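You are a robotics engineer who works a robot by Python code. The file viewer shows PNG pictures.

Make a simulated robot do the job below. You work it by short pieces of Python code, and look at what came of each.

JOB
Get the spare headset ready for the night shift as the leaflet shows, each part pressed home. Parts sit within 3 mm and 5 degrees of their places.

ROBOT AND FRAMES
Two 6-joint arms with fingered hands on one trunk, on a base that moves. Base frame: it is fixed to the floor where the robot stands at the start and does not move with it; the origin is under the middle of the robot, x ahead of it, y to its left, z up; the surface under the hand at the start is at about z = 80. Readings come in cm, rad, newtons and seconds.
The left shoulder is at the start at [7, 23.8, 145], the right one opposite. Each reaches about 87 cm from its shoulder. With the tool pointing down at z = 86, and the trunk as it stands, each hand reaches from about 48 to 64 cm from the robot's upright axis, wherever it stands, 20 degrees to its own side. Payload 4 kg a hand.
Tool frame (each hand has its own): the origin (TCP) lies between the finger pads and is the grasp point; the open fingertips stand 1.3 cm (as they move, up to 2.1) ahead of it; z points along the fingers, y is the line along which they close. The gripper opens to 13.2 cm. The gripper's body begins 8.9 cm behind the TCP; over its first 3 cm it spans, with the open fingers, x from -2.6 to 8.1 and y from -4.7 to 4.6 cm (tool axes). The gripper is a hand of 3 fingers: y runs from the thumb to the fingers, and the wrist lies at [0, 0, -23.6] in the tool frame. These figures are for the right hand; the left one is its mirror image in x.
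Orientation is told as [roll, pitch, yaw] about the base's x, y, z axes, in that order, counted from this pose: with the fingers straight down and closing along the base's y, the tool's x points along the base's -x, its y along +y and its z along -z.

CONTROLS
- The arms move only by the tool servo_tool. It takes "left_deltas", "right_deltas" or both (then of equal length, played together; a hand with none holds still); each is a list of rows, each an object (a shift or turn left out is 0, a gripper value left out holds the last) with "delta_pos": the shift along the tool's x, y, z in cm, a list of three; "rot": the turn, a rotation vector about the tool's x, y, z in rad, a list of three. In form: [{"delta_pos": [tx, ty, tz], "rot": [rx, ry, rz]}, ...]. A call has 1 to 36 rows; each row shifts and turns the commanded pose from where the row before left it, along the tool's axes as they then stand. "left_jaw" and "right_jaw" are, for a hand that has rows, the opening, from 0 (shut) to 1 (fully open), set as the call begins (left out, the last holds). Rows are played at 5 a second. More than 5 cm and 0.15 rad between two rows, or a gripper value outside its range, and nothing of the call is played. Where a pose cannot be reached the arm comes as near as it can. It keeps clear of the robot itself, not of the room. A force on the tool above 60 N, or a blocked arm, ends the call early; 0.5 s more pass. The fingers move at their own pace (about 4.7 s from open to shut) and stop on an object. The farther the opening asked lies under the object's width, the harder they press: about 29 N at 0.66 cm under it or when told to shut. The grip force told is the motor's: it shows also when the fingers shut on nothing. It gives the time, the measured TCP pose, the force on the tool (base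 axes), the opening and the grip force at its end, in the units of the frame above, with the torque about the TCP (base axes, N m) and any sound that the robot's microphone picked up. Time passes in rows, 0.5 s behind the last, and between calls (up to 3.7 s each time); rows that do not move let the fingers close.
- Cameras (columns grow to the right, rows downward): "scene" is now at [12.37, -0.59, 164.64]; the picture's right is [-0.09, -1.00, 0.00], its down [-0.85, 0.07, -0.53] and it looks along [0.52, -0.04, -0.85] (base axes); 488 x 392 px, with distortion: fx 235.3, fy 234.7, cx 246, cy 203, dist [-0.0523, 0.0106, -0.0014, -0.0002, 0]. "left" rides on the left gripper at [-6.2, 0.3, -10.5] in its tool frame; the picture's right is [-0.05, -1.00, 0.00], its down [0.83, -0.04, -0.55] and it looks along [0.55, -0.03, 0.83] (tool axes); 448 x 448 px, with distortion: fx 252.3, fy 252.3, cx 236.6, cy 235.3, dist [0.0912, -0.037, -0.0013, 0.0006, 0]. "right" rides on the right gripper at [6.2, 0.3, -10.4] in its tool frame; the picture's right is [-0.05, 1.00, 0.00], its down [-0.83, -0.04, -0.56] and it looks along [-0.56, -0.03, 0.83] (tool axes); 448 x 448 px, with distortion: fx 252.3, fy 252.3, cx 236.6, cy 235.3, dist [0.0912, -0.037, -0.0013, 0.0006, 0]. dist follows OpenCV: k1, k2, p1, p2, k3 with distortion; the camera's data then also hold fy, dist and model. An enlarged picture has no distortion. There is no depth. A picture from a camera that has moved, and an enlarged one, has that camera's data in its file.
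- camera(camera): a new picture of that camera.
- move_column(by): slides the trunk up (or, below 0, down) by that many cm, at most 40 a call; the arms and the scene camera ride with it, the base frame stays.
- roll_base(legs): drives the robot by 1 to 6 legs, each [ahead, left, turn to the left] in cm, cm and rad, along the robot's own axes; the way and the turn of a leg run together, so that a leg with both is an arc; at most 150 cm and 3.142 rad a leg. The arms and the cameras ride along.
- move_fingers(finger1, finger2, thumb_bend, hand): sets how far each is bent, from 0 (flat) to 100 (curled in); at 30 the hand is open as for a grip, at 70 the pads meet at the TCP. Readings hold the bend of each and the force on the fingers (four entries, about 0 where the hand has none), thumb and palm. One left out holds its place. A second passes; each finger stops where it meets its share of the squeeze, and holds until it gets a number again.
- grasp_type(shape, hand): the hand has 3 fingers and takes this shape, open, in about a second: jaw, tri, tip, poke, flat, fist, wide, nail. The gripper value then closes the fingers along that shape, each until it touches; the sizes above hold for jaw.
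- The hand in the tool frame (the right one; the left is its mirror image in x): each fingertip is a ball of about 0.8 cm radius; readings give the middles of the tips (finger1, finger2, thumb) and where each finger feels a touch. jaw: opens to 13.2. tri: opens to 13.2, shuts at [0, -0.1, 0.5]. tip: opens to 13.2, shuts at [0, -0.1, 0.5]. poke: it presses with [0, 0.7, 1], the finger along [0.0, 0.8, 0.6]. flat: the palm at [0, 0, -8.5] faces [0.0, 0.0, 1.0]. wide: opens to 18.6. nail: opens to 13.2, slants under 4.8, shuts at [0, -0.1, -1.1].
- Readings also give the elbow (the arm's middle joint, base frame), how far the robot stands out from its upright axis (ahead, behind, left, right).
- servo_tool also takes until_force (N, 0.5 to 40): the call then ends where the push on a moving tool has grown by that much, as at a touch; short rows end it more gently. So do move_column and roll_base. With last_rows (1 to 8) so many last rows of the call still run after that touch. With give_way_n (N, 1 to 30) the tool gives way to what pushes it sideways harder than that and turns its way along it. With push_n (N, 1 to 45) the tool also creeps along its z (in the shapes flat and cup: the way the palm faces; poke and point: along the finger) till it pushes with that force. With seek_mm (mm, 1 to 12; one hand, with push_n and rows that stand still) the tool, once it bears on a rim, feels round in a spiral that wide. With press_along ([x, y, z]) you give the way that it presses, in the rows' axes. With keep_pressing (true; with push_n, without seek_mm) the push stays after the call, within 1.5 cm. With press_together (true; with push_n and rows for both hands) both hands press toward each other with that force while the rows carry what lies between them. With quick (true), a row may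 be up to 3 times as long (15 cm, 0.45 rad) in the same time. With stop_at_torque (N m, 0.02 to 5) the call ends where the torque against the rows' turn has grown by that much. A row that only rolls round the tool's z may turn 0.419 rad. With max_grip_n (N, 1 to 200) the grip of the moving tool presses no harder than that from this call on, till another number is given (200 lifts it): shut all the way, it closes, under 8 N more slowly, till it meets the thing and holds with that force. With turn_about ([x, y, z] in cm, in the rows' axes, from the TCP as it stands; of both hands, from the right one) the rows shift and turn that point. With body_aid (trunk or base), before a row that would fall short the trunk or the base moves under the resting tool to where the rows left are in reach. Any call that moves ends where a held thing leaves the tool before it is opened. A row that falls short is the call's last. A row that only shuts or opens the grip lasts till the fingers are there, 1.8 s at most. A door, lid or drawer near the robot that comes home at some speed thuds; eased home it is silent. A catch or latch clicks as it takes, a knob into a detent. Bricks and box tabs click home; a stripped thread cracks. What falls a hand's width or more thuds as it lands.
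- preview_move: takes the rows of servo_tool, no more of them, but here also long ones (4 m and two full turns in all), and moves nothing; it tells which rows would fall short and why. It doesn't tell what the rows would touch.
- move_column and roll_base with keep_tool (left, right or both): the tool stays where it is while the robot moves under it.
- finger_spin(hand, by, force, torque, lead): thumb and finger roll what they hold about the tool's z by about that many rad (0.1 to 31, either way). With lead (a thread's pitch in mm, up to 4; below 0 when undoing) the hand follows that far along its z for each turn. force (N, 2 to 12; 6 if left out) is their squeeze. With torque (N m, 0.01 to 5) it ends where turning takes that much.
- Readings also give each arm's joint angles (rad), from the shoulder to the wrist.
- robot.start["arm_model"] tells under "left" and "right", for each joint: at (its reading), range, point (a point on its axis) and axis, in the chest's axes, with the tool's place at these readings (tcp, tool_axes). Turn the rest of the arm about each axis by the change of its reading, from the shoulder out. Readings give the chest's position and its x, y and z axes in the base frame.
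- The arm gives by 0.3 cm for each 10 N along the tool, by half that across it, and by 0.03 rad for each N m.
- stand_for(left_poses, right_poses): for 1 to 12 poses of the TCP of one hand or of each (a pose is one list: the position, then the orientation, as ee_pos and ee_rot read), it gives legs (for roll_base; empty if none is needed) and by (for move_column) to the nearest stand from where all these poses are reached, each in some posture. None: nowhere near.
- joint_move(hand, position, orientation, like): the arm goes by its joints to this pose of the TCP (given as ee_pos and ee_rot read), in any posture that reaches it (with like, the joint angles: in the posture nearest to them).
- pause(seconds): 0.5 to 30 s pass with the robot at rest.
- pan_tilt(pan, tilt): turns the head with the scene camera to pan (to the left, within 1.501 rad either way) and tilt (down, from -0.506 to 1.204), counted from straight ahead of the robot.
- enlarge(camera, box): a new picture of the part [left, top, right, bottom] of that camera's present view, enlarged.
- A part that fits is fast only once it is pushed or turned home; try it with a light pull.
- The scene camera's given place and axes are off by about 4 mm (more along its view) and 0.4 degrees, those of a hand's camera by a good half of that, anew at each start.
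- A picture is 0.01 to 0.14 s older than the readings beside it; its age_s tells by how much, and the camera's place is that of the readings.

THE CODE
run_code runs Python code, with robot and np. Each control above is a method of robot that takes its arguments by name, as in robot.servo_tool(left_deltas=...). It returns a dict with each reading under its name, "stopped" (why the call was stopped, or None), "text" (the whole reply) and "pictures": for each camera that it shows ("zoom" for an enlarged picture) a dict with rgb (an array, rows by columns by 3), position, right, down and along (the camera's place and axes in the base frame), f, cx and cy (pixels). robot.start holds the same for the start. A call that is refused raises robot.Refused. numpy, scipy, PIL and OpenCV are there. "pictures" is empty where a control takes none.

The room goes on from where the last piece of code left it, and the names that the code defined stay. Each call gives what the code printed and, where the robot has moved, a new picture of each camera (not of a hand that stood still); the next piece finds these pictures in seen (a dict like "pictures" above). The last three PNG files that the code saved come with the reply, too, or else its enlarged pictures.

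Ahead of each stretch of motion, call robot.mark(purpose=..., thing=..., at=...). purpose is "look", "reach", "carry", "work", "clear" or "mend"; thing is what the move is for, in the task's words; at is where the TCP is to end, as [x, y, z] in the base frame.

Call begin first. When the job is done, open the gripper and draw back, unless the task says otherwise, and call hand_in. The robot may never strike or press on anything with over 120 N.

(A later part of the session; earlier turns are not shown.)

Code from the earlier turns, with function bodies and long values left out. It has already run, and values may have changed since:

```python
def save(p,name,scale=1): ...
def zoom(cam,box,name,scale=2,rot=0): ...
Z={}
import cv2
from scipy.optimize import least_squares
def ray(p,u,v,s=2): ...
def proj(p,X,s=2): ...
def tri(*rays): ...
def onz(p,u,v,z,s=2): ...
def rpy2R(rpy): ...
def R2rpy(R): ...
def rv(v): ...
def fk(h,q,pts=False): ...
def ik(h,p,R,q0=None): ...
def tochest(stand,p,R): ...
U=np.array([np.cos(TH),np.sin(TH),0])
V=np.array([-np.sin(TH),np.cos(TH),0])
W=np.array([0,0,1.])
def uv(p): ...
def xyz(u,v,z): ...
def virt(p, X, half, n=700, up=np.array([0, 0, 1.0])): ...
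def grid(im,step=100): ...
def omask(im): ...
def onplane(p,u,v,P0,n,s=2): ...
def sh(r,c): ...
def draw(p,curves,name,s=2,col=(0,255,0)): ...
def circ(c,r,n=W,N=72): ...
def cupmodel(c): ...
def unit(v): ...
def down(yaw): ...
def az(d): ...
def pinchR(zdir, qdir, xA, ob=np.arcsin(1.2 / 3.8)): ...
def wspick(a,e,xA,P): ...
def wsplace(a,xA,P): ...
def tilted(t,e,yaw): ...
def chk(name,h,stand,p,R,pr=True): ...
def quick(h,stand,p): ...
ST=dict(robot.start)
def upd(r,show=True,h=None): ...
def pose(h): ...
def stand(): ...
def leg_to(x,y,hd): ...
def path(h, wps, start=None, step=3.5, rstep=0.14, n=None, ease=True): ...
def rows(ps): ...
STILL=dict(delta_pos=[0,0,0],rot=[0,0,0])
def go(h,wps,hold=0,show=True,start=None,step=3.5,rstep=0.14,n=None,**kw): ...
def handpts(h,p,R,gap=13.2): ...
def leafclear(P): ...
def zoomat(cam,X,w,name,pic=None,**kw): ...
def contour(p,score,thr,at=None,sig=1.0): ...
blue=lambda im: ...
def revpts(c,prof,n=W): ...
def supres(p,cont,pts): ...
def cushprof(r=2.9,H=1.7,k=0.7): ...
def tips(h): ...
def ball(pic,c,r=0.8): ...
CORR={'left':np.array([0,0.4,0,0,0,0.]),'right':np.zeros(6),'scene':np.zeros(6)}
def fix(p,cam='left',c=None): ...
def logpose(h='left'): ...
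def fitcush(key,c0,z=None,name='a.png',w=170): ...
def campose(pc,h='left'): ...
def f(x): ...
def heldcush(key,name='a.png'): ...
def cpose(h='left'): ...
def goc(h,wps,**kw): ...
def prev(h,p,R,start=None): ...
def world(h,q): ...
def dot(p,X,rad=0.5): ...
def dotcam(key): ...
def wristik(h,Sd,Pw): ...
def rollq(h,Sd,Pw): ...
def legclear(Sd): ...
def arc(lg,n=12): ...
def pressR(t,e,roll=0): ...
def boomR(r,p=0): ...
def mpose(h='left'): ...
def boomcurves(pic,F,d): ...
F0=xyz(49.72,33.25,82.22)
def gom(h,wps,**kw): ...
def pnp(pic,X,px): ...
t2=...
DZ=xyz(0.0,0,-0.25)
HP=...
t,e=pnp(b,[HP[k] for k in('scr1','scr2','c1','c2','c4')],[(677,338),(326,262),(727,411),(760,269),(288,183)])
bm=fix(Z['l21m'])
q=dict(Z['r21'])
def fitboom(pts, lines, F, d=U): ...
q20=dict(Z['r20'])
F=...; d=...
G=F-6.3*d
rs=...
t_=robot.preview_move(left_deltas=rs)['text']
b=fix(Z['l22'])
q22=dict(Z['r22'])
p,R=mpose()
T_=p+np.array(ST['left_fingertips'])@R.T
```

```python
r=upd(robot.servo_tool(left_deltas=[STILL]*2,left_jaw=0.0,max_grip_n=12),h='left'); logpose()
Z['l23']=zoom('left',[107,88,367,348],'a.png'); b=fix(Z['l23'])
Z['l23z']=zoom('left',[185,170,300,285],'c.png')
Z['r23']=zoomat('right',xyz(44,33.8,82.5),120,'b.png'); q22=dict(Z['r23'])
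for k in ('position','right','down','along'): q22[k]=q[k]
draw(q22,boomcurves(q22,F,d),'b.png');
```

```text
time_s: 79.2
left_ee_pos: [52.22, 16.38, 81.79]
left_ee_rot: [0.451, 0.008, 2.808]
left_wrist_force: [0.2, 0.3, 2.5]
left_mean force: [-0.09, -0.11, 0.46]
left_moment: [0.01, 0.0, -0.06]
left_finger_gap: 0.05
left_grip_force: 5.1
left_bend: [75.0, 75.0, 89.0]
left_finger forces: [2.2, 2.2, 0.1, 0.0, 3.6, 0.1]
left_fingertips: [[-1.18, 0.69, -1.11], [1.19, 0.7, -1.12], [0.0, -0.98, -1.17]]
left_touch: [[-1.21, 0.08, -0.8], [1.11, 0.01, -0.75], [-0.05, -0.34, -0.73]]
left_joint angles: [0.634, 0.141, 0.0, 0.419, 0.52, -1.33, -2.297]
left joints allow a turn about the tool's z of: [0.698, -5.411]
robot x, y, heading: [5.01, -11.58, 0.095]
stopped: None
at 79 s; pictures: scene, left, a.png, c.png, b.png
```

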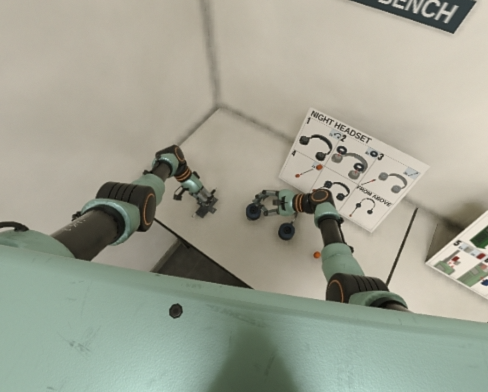

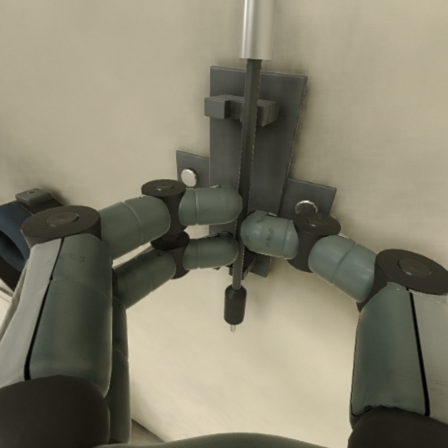

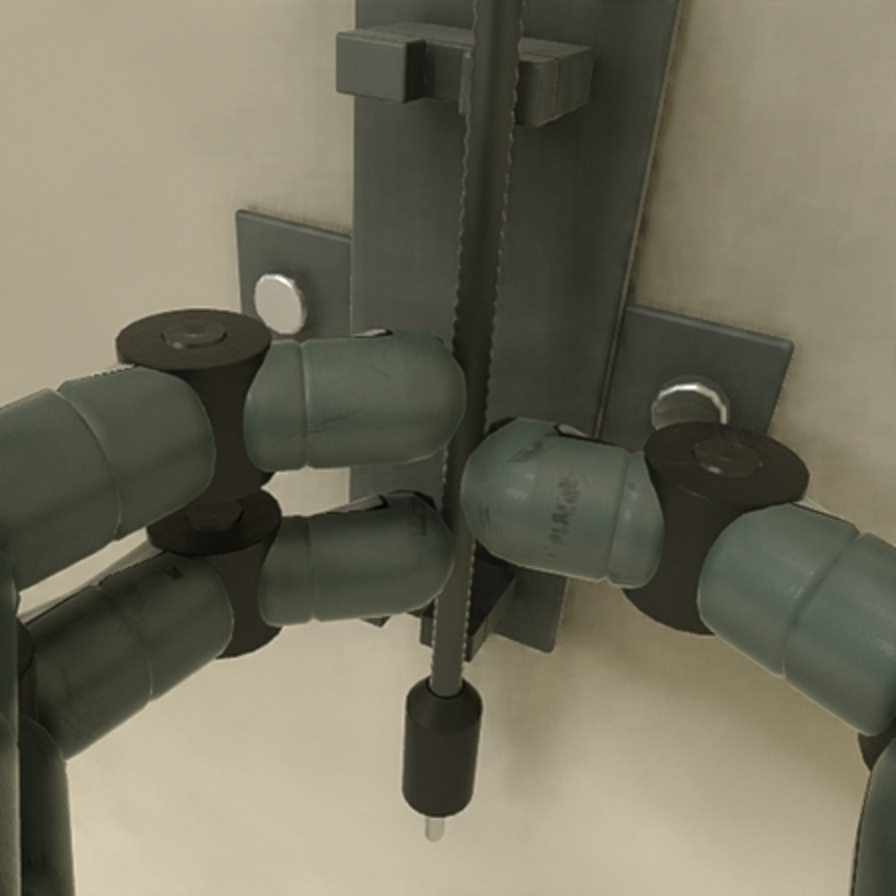

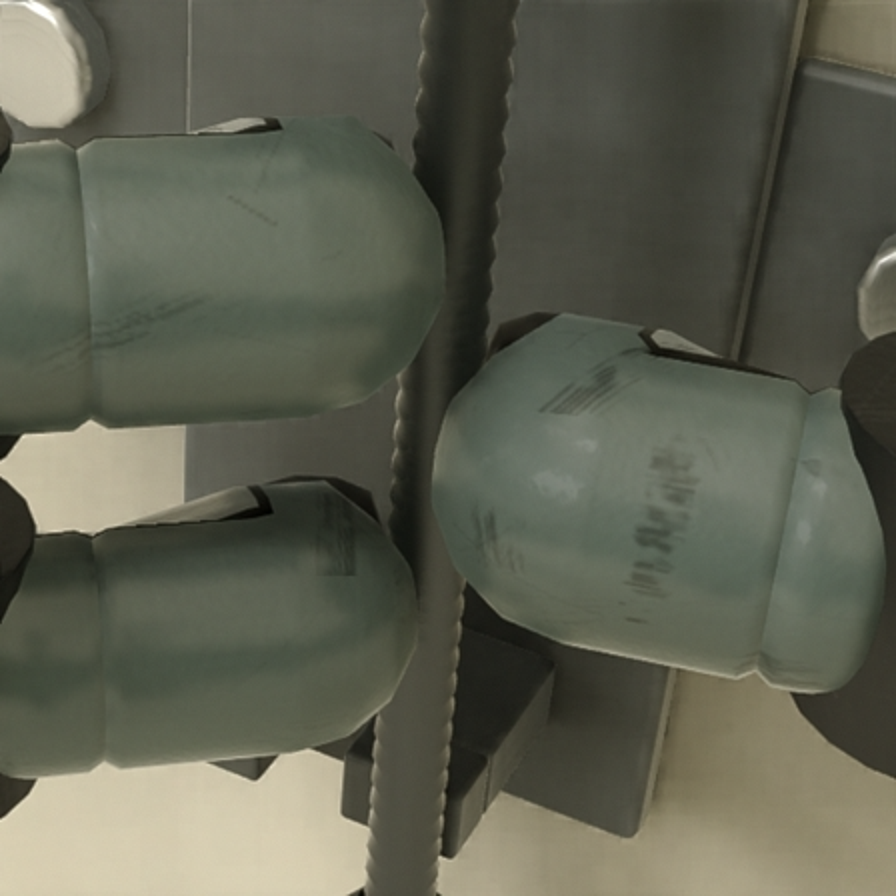

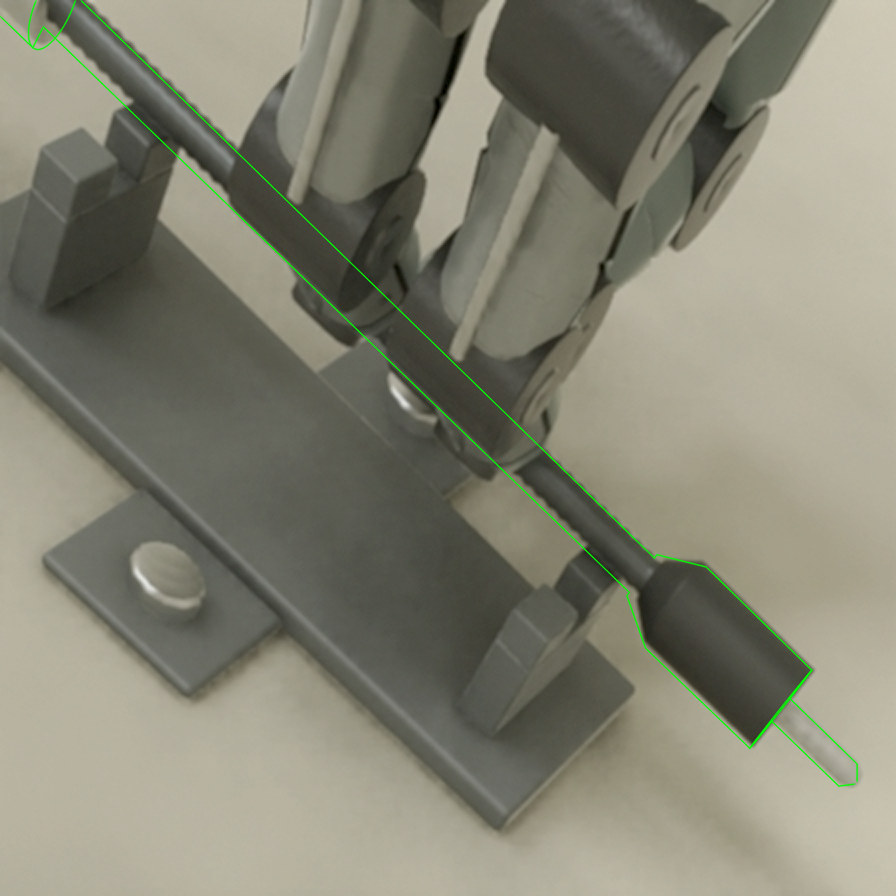

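```python
robot.mark(purpose="carry",thing="microphone boom",at=list(map(float,xyz(39,16.2,80.9))))
up=[float(x) for x in R.T@W*0.2]
r=upd(robot.servo_tool(left_deltas=[STILL]*2+[dict(delta_pos=up)]*3),h='left'); logpose()
Z['l24']=zoom('left',[107,88,367,348],'a.png')
Z['l24z']=zoom('left',[185,170,300,285],'c.png')
Z['r24']=zoomat('right',xyz(44,33.8,82.5),120,'b.png'); q22=dict(Z['r24'])
for k in ('position','right','down','along'): q22[k]=q[k]
draw(q22,boomcurves(q22,F+0.6*W,d),'b.png');
```

```text
time_s: 80.8
left_ee_pos: [52.31, 16.48, 82.51]
left_ee_rot: [0.451, 0.008, 2.808]
left_wrist_force: [-0.3, -0.3, 0.3]
left_moment: [0.01, 0.02, 0.03]
left_finger_gap: 0.0
left_grip_force: 11.5
left_bend: [75.0, 75.0, 88.0]
left_finger forces: [3.4, 4.0, 0.1, 0.1, 7.5, 0.0]
left_fingertips: [[-1.23, 0.52, -1.05], [1.18, 0.59, -1.06], [0.0, -0.98, -1.17]]
left_touch: [[-1.13, -0.03, -0.5], [1.37, -0.02, -0.47], [0.21, -0.33, -0.54]]
left_joint angles: [0.595, 0.147, 0.0, 0.513, 0.522, -1.381, -2.271]
left joints allow a turn about the tool's z of: [0.698, -5.236]
robot x, y, heading: [5.01, -11.58, 0.095]
stopped: None
at 81 s; pictures: scene, left, a.png, c.png, b.png
```

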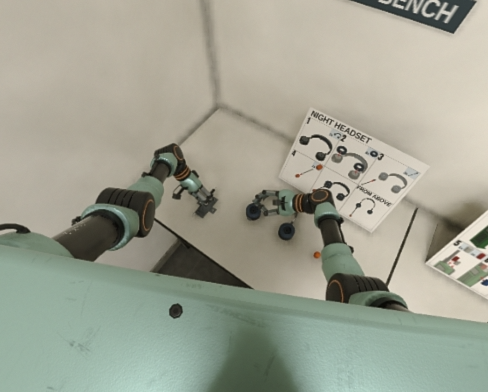

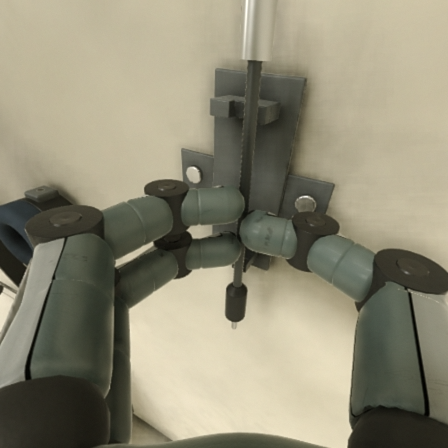

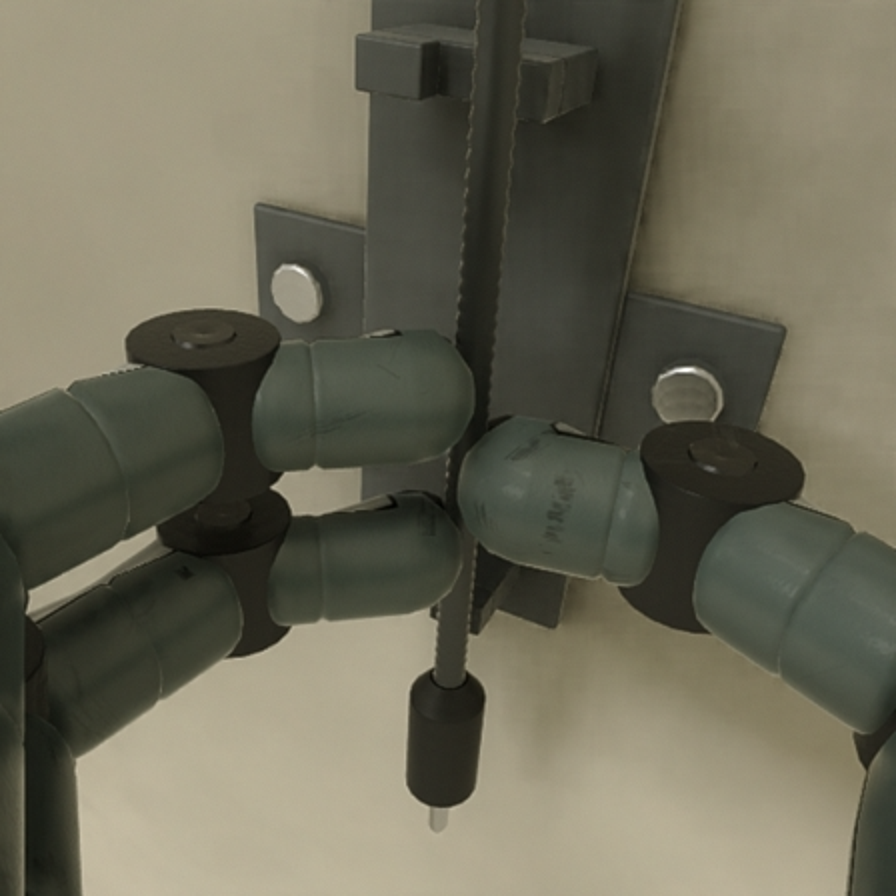

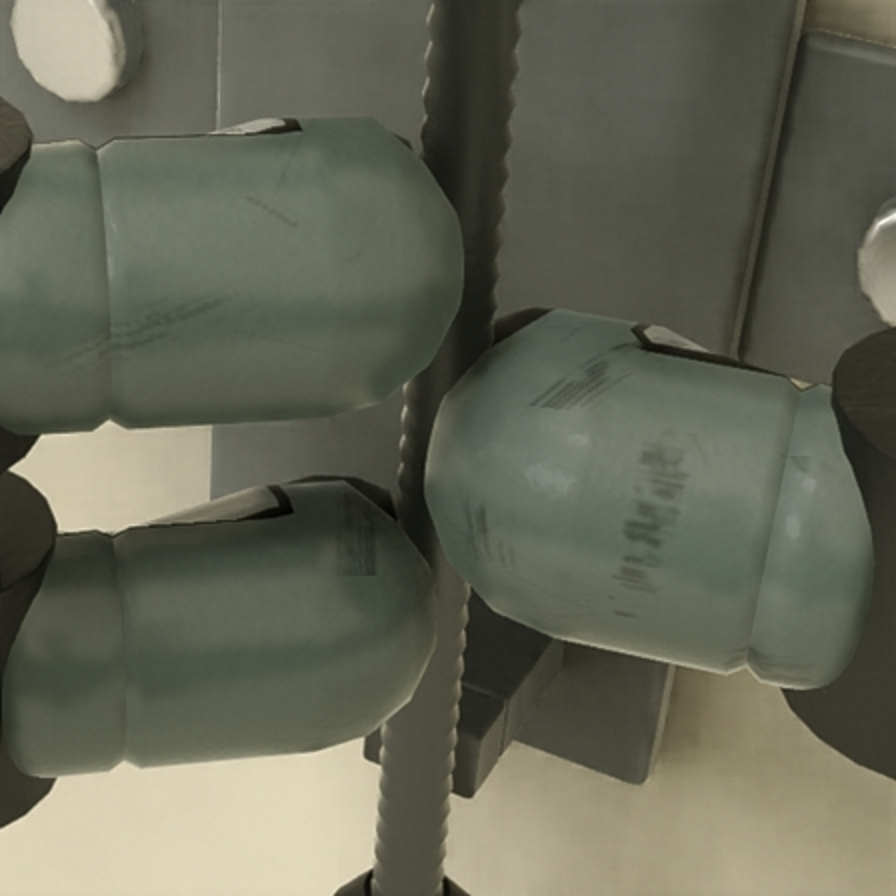

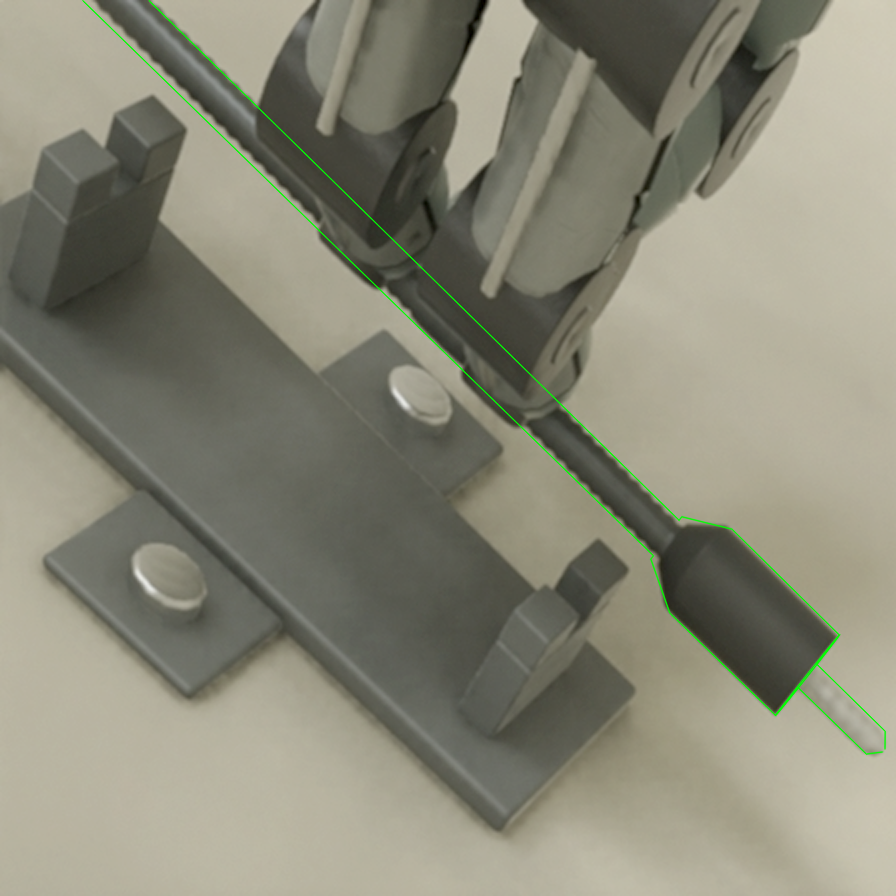

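```python
s16=dict(Z['s16'])
Z['s25']=zoomat('scene',xyz(50,10,83),70,'a.png')
Z['s25b']=zoomat('scene',xyz(49,16.3,83),40,'c.png')
# scene camera referred to the holder
o=[HP['scr2']-onz(s16,305,414,HP['scr2'][2]),HP['c4']-onz(s16,307,457,HP['c4'][2]),HP['c3']-onz(s16,347,409,HP['c3'][2])]; print([uv(x) for x in o]); SO=np.mean(o,0)
def sfix(p):
    q=dict(p); q['position']=p['position']+SO; return q
print(Z['s25']['position']-s16['position'])
cs=onz(sfix(s16),742,421,83.1); print('cup',uv(cs),'hole',uv(onplane(sfix(s16),689,514,cs-3.37*U,U)))
print('by left',uv(dot(Z['l15'],np.array([53.2,-2.35,83.1]))[0]))
Z['r25']=zoomat('right',cs+W,200,'b.png'); qq=dict(Z['r25']); qq['position']=qq['position']+t2+DZ
p,R=mpose('right'); T_=p+np.array(ST['right_fingertips'])@R.T; print([uv(x) for x in T_])
draw(qq,[circ(cs+(h-0.5)*W,r) for r,h in cushprof(2.9,1.82,0.58)[1:6]]+[ball(qq,x) for x in T_],'b.png');
```

```text
[array([-0.799,  0.04 ,  0.   ]), array([-0.736,  0.083,  0.   ]), array([-0.752,  0.094,  0.   ])]
[0.05 0.01 0.  ]
cup [50.471 16.247 83.1  ] hole [47.101 16.183 81.362]
by left [50.594 16.36  83.1  ]
[array([51.779, 16.589, 88.717]), array([53.285, 15.924, 87.009]), array([52.047, 15.706, 87.599])]
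at 81 s; pictures: a.png, c.png, b.png
```

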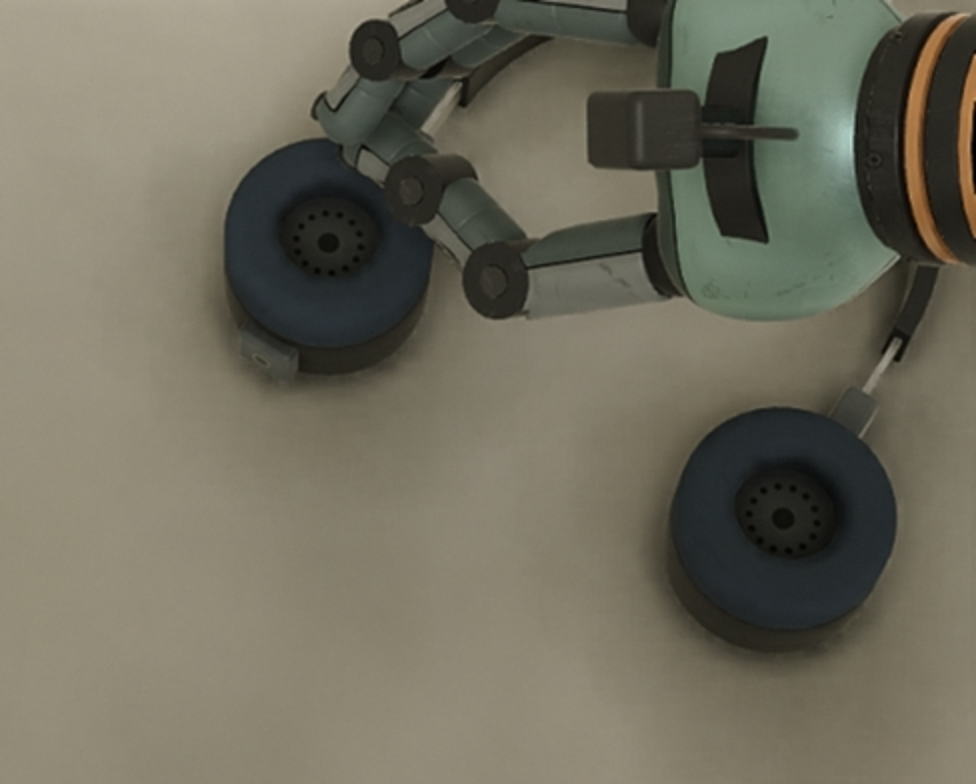

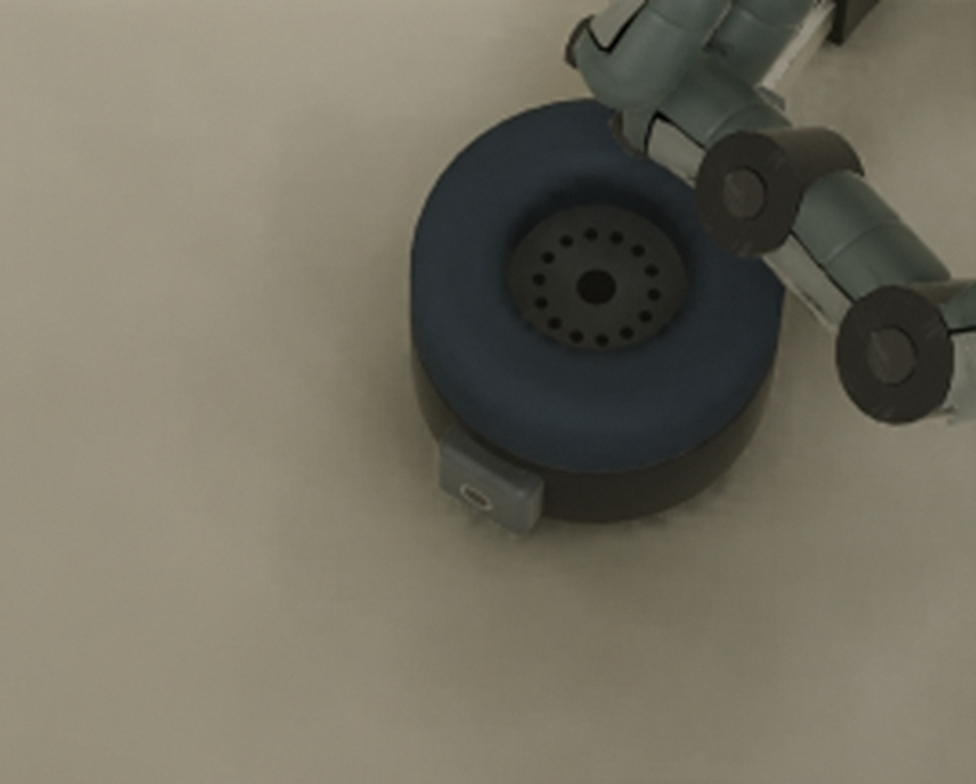

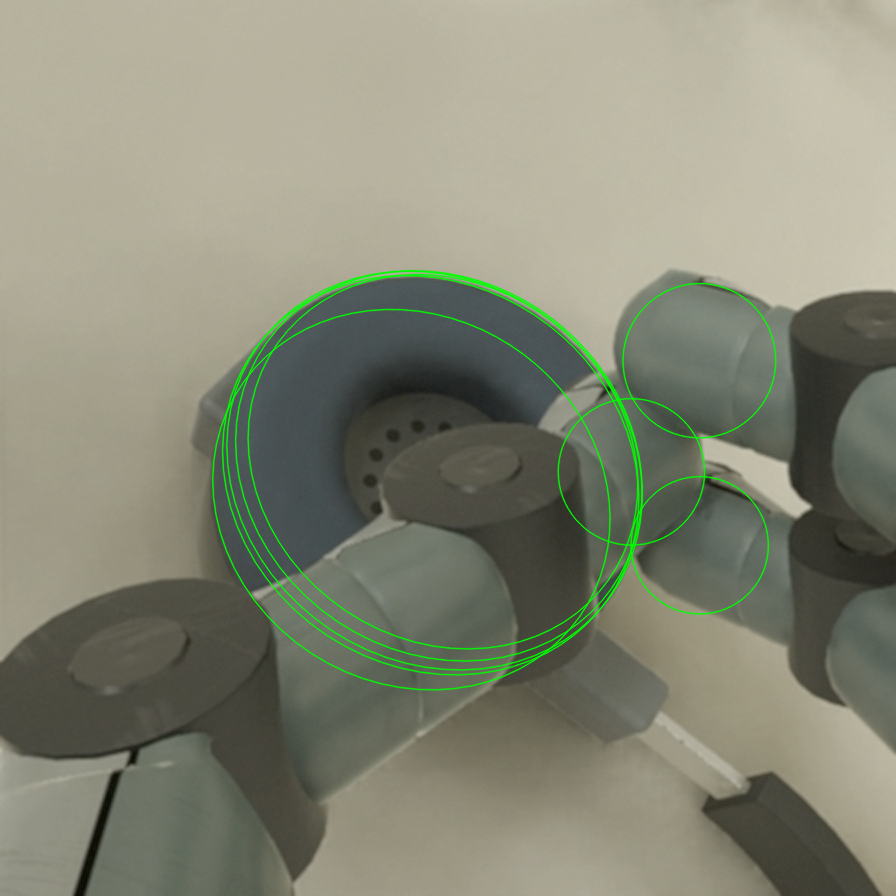

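```python
sp=sfix(Z['s25']); a_=onz(sp,328,242,83.1); b_=onz(sp,783,518,83.1); print(uv(a_),uv(b_)); HD=unit(np.cross(a_-b_,W)); print('headset dir',uv(HD))
cup=xyz(50.52,16.29,83.1); SK=cup-3.37*HD; SK[2]=81.32
RB=rv(W*np.arctan2(HD@V,HD@U))@boomR(26,0)
rodT=np.array([6.3,-0.22,-0.55])
pre=SK-2.5*HD+0.15*W-RB@rodT
pL=mpose('left'); pR=mpose('right')
wl=[(pL[0]+1.2*W-0.5*U,pL[1]),(xyz(39.5,25,83.6),RB),(pre+0.8*W+1.0*V-0.3*U,RB),(pre,RB)]
f2=pR[0]+pR[1]@np.array([-1.18,0.23,0.52])
wr=[(pR[0]+(cup+2.05*HD+(85.6-83.1)*W-f2),pR[1])]
pl=path('left',wl,start=pL,n=14); pr=path('right',wr,start=pR,n=14)
t_=robot.preview_move(left_deltas=rows(pl)+[dict(delta_pos=[3.3,0,0])],right_deltas=rows(pr)+[dict(delta_pos=list(map(float,pR[1].T@(-1.2*W))))])['text']; print(t_)
chk('end','left',stand(),pre+3*HD,RB); assert t_.startswith('every')
r=upd(robot.servo_tool(left_deltas=rows(pl),right_deltas=rows(pr))); logpose('left'); logpose('right')
print(uv(mpose('left')[0]-pre),uv(mpose('right')[0]-wr[0][0]))
Z['l26']=zoomat('left',SK,130,'a.png')
Z['r26']=zoomat('right',SK,200,'b.png')
Z['s26']=zoomat('scene',SK+W,42,'c.png')
```

```text
[50.514 16.287 83.1  ] [50.658  1.771 83.1  ]
headset dir [1.   0.01 0.  ]
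every row is in reach
left fingertips at the last pose, as now bent (base frame): [[43.5, 0.5, 82.3], [45.7, -0.3, 82.3], [45.1, 1.5, 81.7]]
right fingertips at the last pose, as now bent (base frame): [[53.6, -1.8, 86.2], [54.9, -3.0, 84.5], [53.6, -2.8, 85.1]]
end       left   [ 0.161 -0.132  0.     1.116  0.285 -1.473 -2.034] err 0.00 margin 0.04 1
time_s: 84.7
left_ee_pos: [41.42, 1.21, 81.28]
left_ee_rot: [0.453, -0.003, 2.799]
left_wrist_force: [-0.4, -0.4, 0.5]
left_moment: [-0.02, -0.02, 0.0]
left_finger_gap: 0.0
left_grip_force: 11.7
left_bend: [75.0, 75.0, 87.0]
left_finger forces: [4.9, 5.2, 0.0, 0.0, 10.5, 0.0]
left_fingertips: [[-1.23, 0.52, -1.05], [1.23, 0.61, -0.95], [-0.02, -0.86, -1.02]]
left_touch: [[-1.15, 0.04, -0.46], [1.33, 0.09, -0.47], [0.1, -0.27, -0.49]]
left_joint angles: [0.068, -0.12, 0.0, 1.244, 0.291, -1.506, -2.037]
right_ee_pos: [53.86, -2.88, 86.78]
right_ee_rot: [0.742, 0.768, -0.754]
right_wrist_force: [0.1, -1.3, 0.4]
right_moment: [-0.01, 0.0, 0.02]
right_finger_gap: 0.0
right_grip_force: 2.8
right_bend: [72.0, 72.0, 71.0]
right_finger forces: [0.1, 0.0, 0.0, 0.0, 0.0, 0.0]
right_fingertips: [[1.26, 0.19, 0.39], [-1.22, 0.12, 0.36], [-0.03, -0.57, 0.29]]
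right_joint angles: [0.272, -0.145, 0.0, 0.862, 0.984, -1.103, -0.848]
left joints allow a turn about the tool's z of: [0.873, -4.887]
right joints allow a turn about the tool's z of: [3.84, -2.094]
robot x, y, heading: [5.01, -11.58, 0.095]
stopped: None
[ 0.068 -0.157  0.213] [-0.186 -0.005  0.229]
at 85 s; pictures: scene, right, left, a.png, b.png, c.png
```

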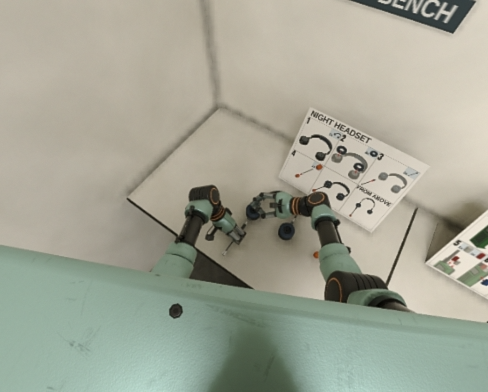

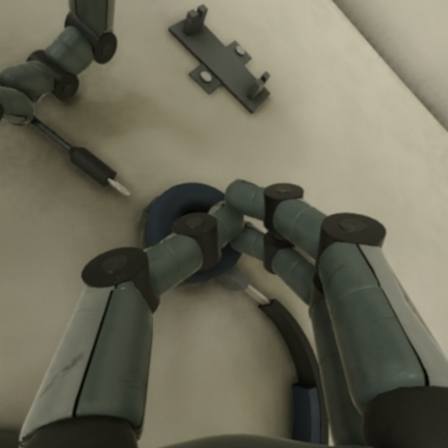

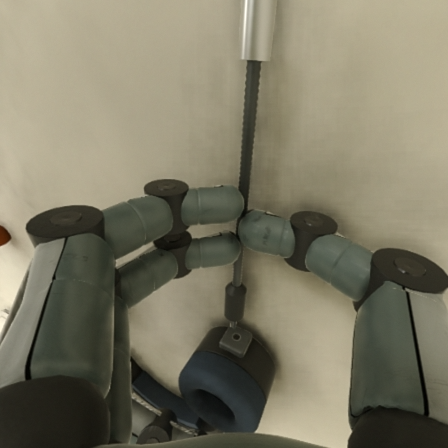

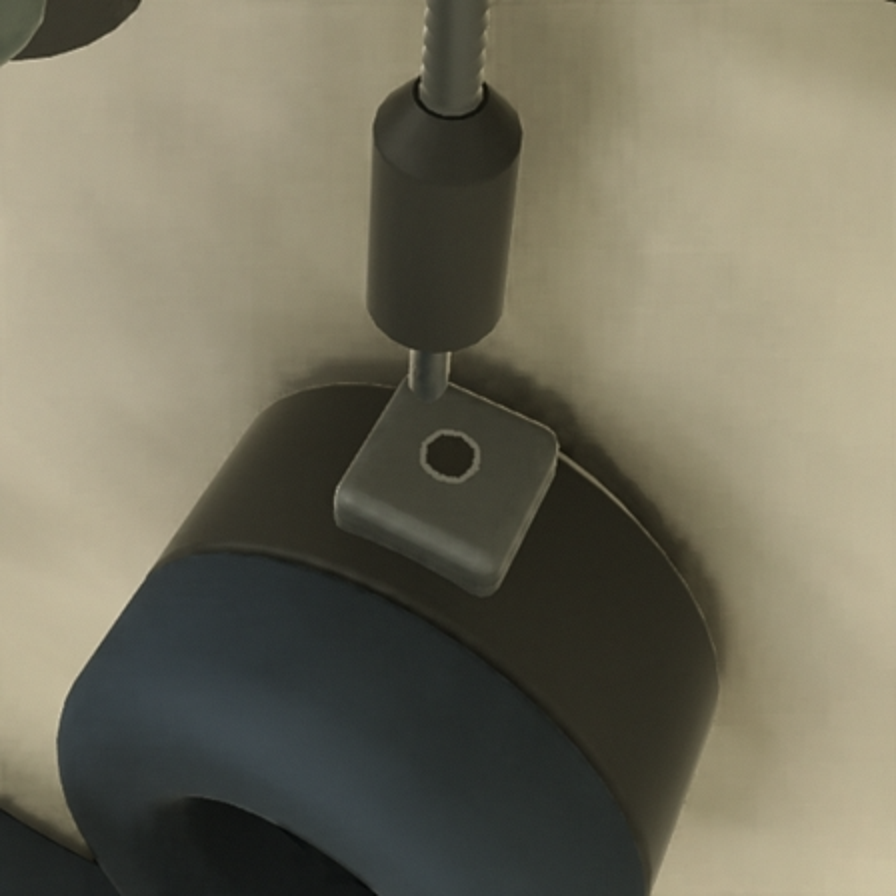

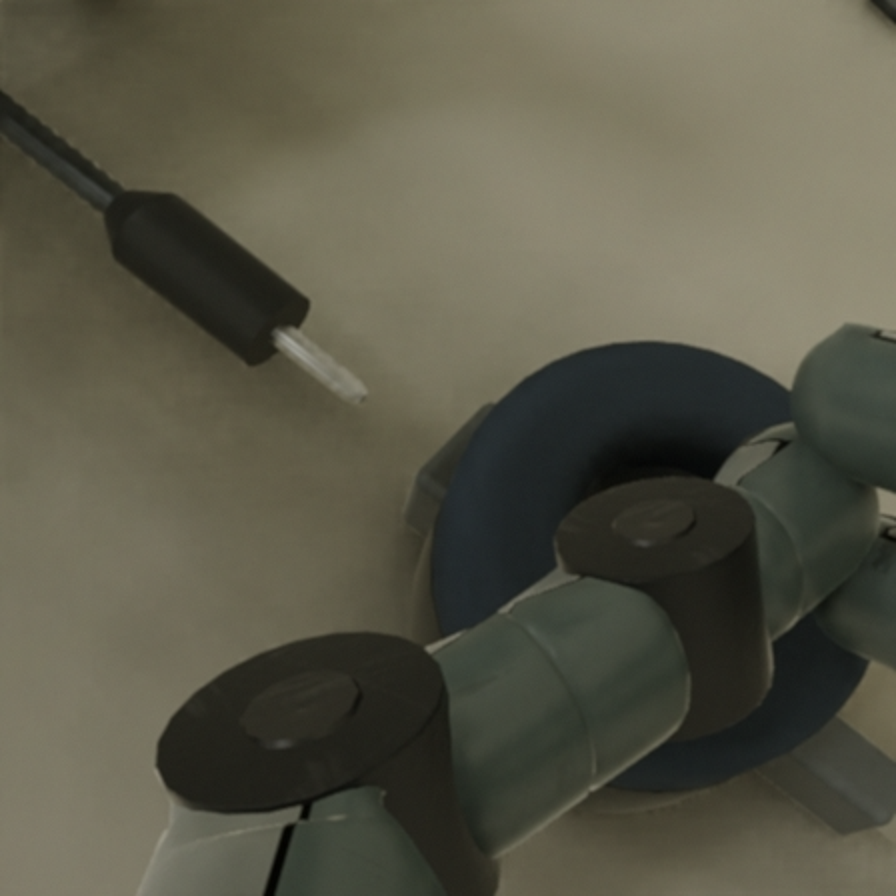

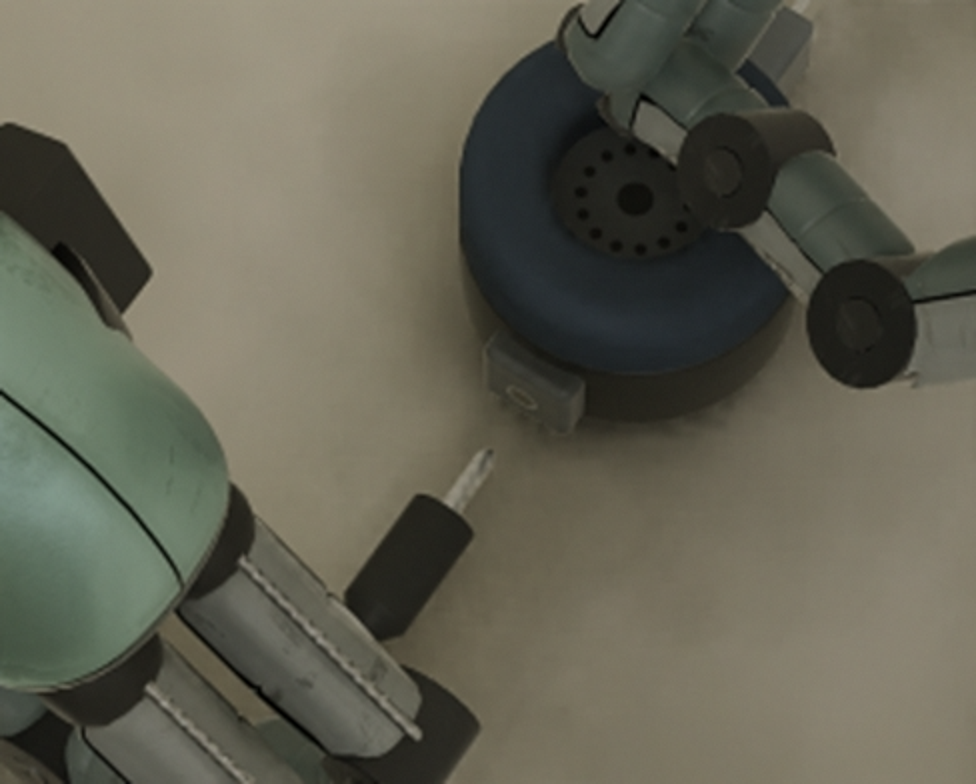

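```python
p,R=mpose('right'); dn=[float(x) for x in R.T@(-W)]
robot.mark(purpose="work",thing="headset",at=list(map(float,p-0.8*W)))
r=upd(robot.servo_tool(right_deltas=[dict(delta_pos=[float(x) for x in R.T@(0.2*U-0.25*W)])]+[STILL]*6,push_n=18,press_along=dn,keep_pressing=True))
print(uv(mpose('right')[0]-p))
Z['l27']=zoomat('left',SK,130,'a.png')
Z['r27']=zoomat('right',SK-1.5*U,200,'b.png')
Z['s27']=zoomat('scene',SK+W,42,'c.png')
```

```text
time_s: 86.3
left_ee_pos: [41.37, 1.22, 81.25]
left_ee_rot: [0.451, 0.0, 2.799]
left_wrist_force: [0.1, 0.4, -0.8]
left_mean force: [0.2, -0.06, -0.09]
left_moment: [0.0, 0.01, -0.01]
left_finger_gap: 0.0
left_grip_force: 12.0
left_bend: [75.0, 75.0, 87.0]
left_finger forces: [4.7, 5.3, 0.0, 0.1, 10.3, 0.1]
left_fingertips: [[-1.23, 0.52, -1.05], [1.23, 0.61, -0.95], [-0.02, -0.86, -1.02]]
left_touch: [[-1.09, 0.12, -0.42], [1.19, 0.13, -0.46], [0.12, -0.23, -0.53]]
left_joint angles: [0.077, -0.119, 0.0, 1.23, 0.293, -1.501, -2.039]
right_ee_pos: [54.16, -2.86, 85.94]
right_ee_rot: [0.762, 0.77, -0.736]
right_wrist_force: [-4.7, -0.8, 17.9]
right_mean force: [-4.71, -0.43, 16.12]
right_still pressing with: 18
right_moment: [0.04, -0.1, 0.0]
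right_finger_gap: 0.0
right_grip_force: 2.8
right_bend: [72.0, 72.0, 71.0]
right_finger forces: [0.1, 19.0, 0.0, 0.0, 0.0, 0.0]
right_fingertips: [[1.26, 0.19, 0.39], [-1.22, 0.36, 0.36], [0.06, -0.46, 0.31]]
right_touch: [-, [-1.49, 0.08, 1.17], -]
right_joint angles: [0.325, -0.136, 0.0, 0.742, 1.038, -1.07, -0.925]
right joints allow a turn about the tool's z of: [3.84, -2.094]
robot x, y, heading: [5.0, -11.58, 0.095]
stopped: None
[ 0.248  0.095 -0.901]
at 86 s; pictures: scene, right, a.png, b.png, c.png
```

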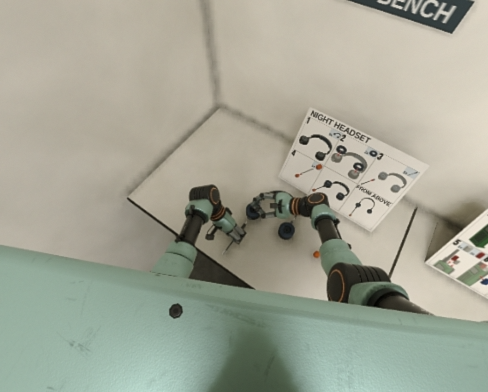

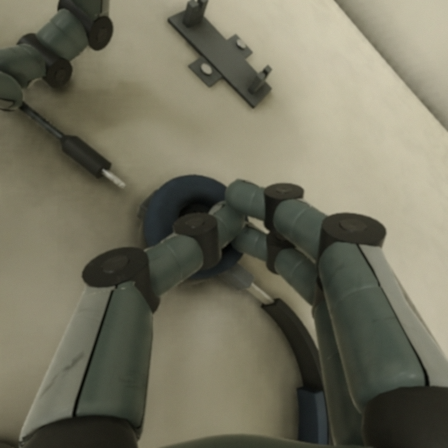

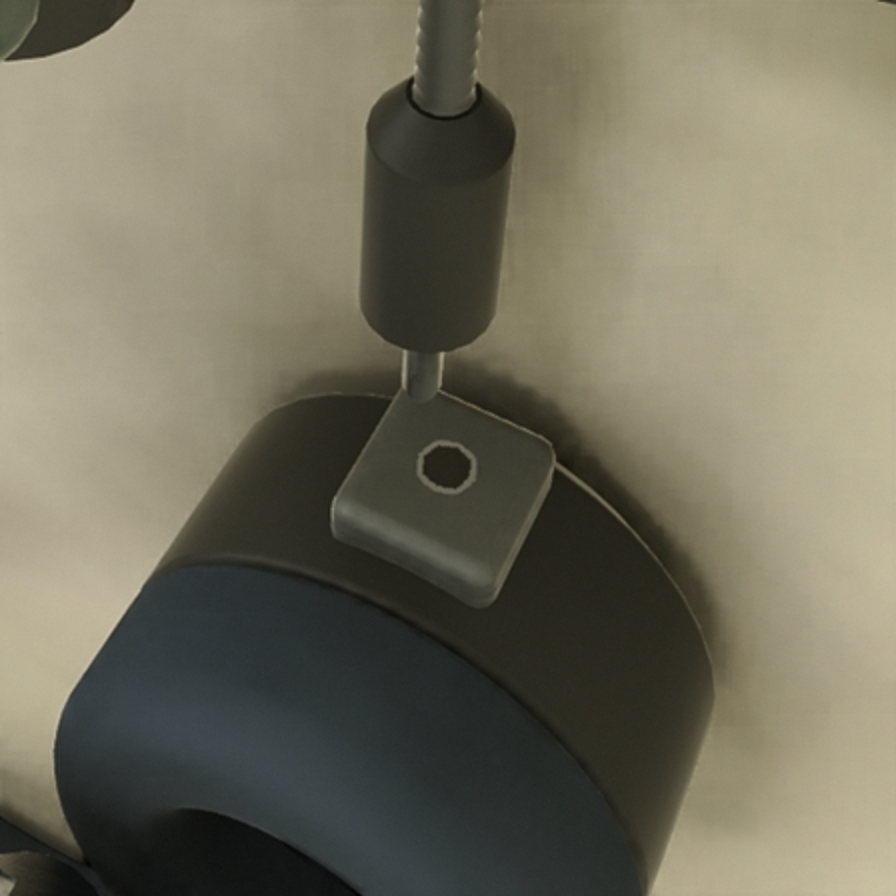

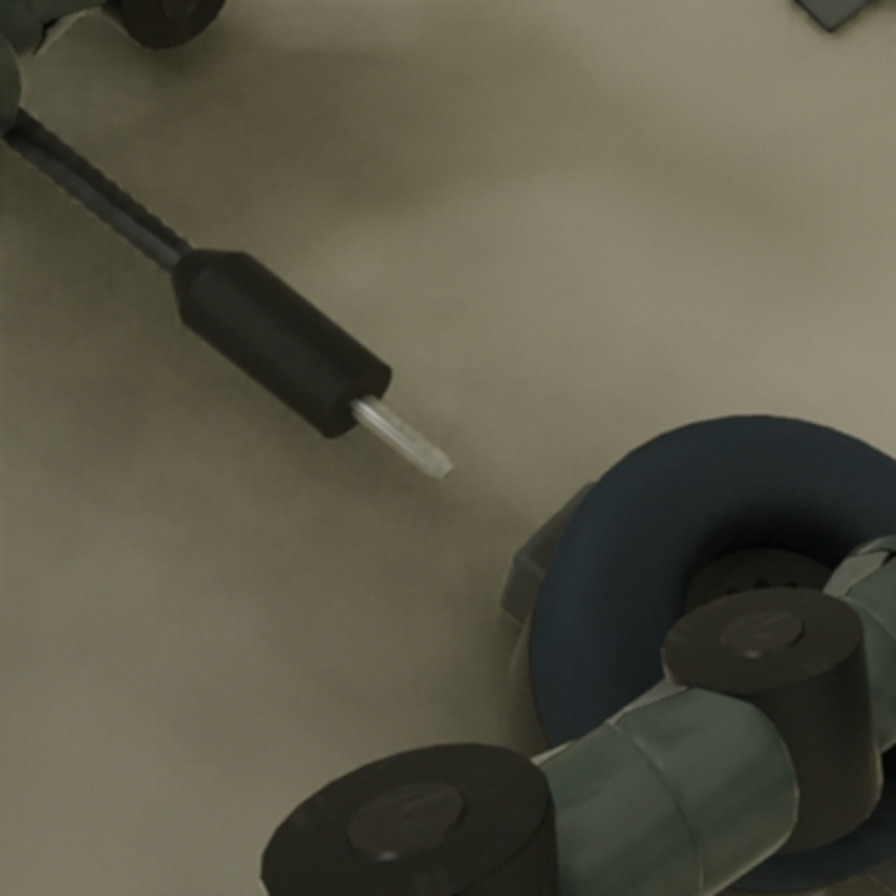

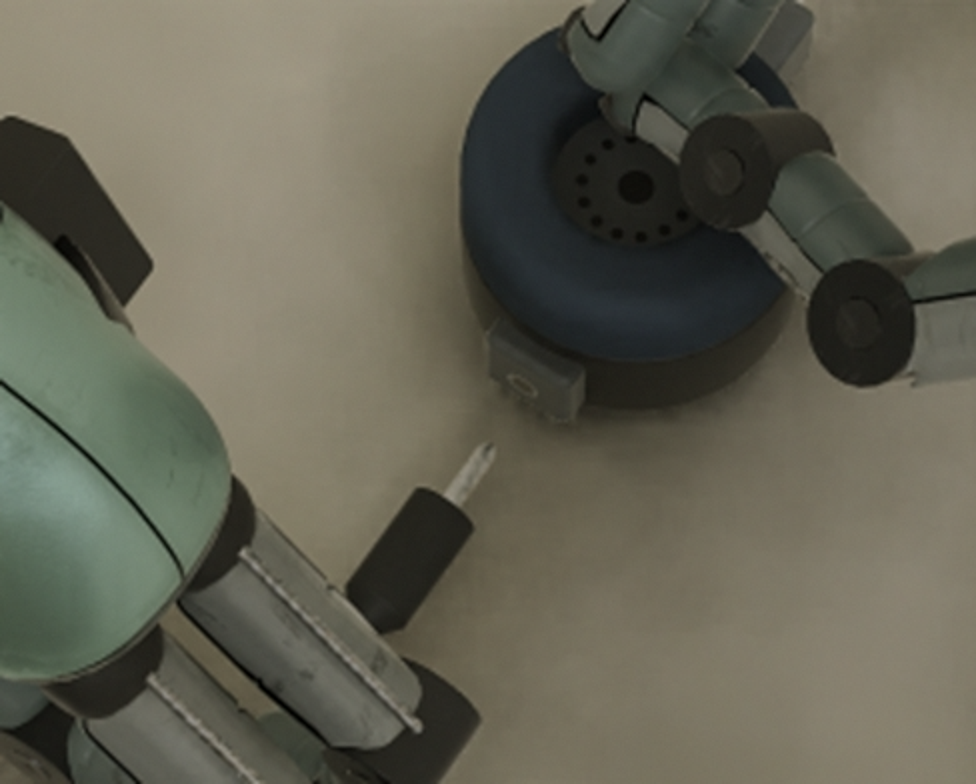

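```python
def align(pic,X,px):
    o,d_=ray(pic,*px); q=dict(pic); q['position']=pic['position']+((X-o)-d_*((X-o)@d_)); return q
l=fix(Z['l27']); s_=sfix(Z['s27']); rr=dict(Z['r27']); rr['position']=rr['position']+t2+DZ
H,e=tri(ray(l,446,467),ray(s_,521,386)); print('hole',uv(H),e)
o,d_=ray(l,446,467); H=o+d_*((H-o)@d_); s_=align(s_,H,(521,386))
F,d=fitboom([(l,1.2,421,386),(l,0,428,298),(s_,1.4,490,446),(s_,0,445,509),(s_,-1.9,376,606)],[(l,449.5,0)],H-2.5*U)
print('tip to hole',uv(H-F-1.4*d))
Z['l27m']=zoom('left',[200,0,320,120],'c.png'); lm=fix(Z['l27m'])
F2,d2=fitboom([(l,1.2,421,386),(l,0,428,298),(rr,1.4,447,473),(rr,0,359,404)],[(l,449.5,0),(rr,100,192)],H-2.5*U)
print('tip to hole',uv(H-F2-1.4*d2))
p,R=campose(Z['l27']); print('in tool',R.T@(F-p),R.T@d,R.T@(F2-p),R.T@d2)
blk=[np.array([H+0.9*a*V+0.9*b*W+0.02*U for a,b in[(1,1),(1,-1),(-1,-1),(-1,1),(1,1)]]),circ(H,0.28,U),circ(H+3.37*U+1.5*W,2.9),circ(H+3.37*U+2.55*W,2.9)]
draw(rr,boomcurves(rr,F,d)+blk,'b.png'); draw(l,boomcurves(l,F,d)+blk,'a.png'); draw(lm,boomcurves(lm,F,d),'c.png');
```

```text
hole [47.085 16.278 81.692] [0.119, 0.119]
boom face [44.48  16.122 82.013] yaw,pitch deg [1.224 1.572] res 0.05237139125327417
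tip to hole [ 1.255  0.226 -0.318]
boom face [44.638 15.965 81.819] yaw,pitch deg [0.477 2.968] res 0.12831307701449823
tip to hole [ 1.099  0.401 -0.158]
in tool [ 6.136 -0.176 -0.837] [ 1.     0.006 -0.029] [ 6.291 -0.118 -0.593] [ 0.999  0.028 -0.045]
at 86 s; pictures: b.png, a.png, c.png
```

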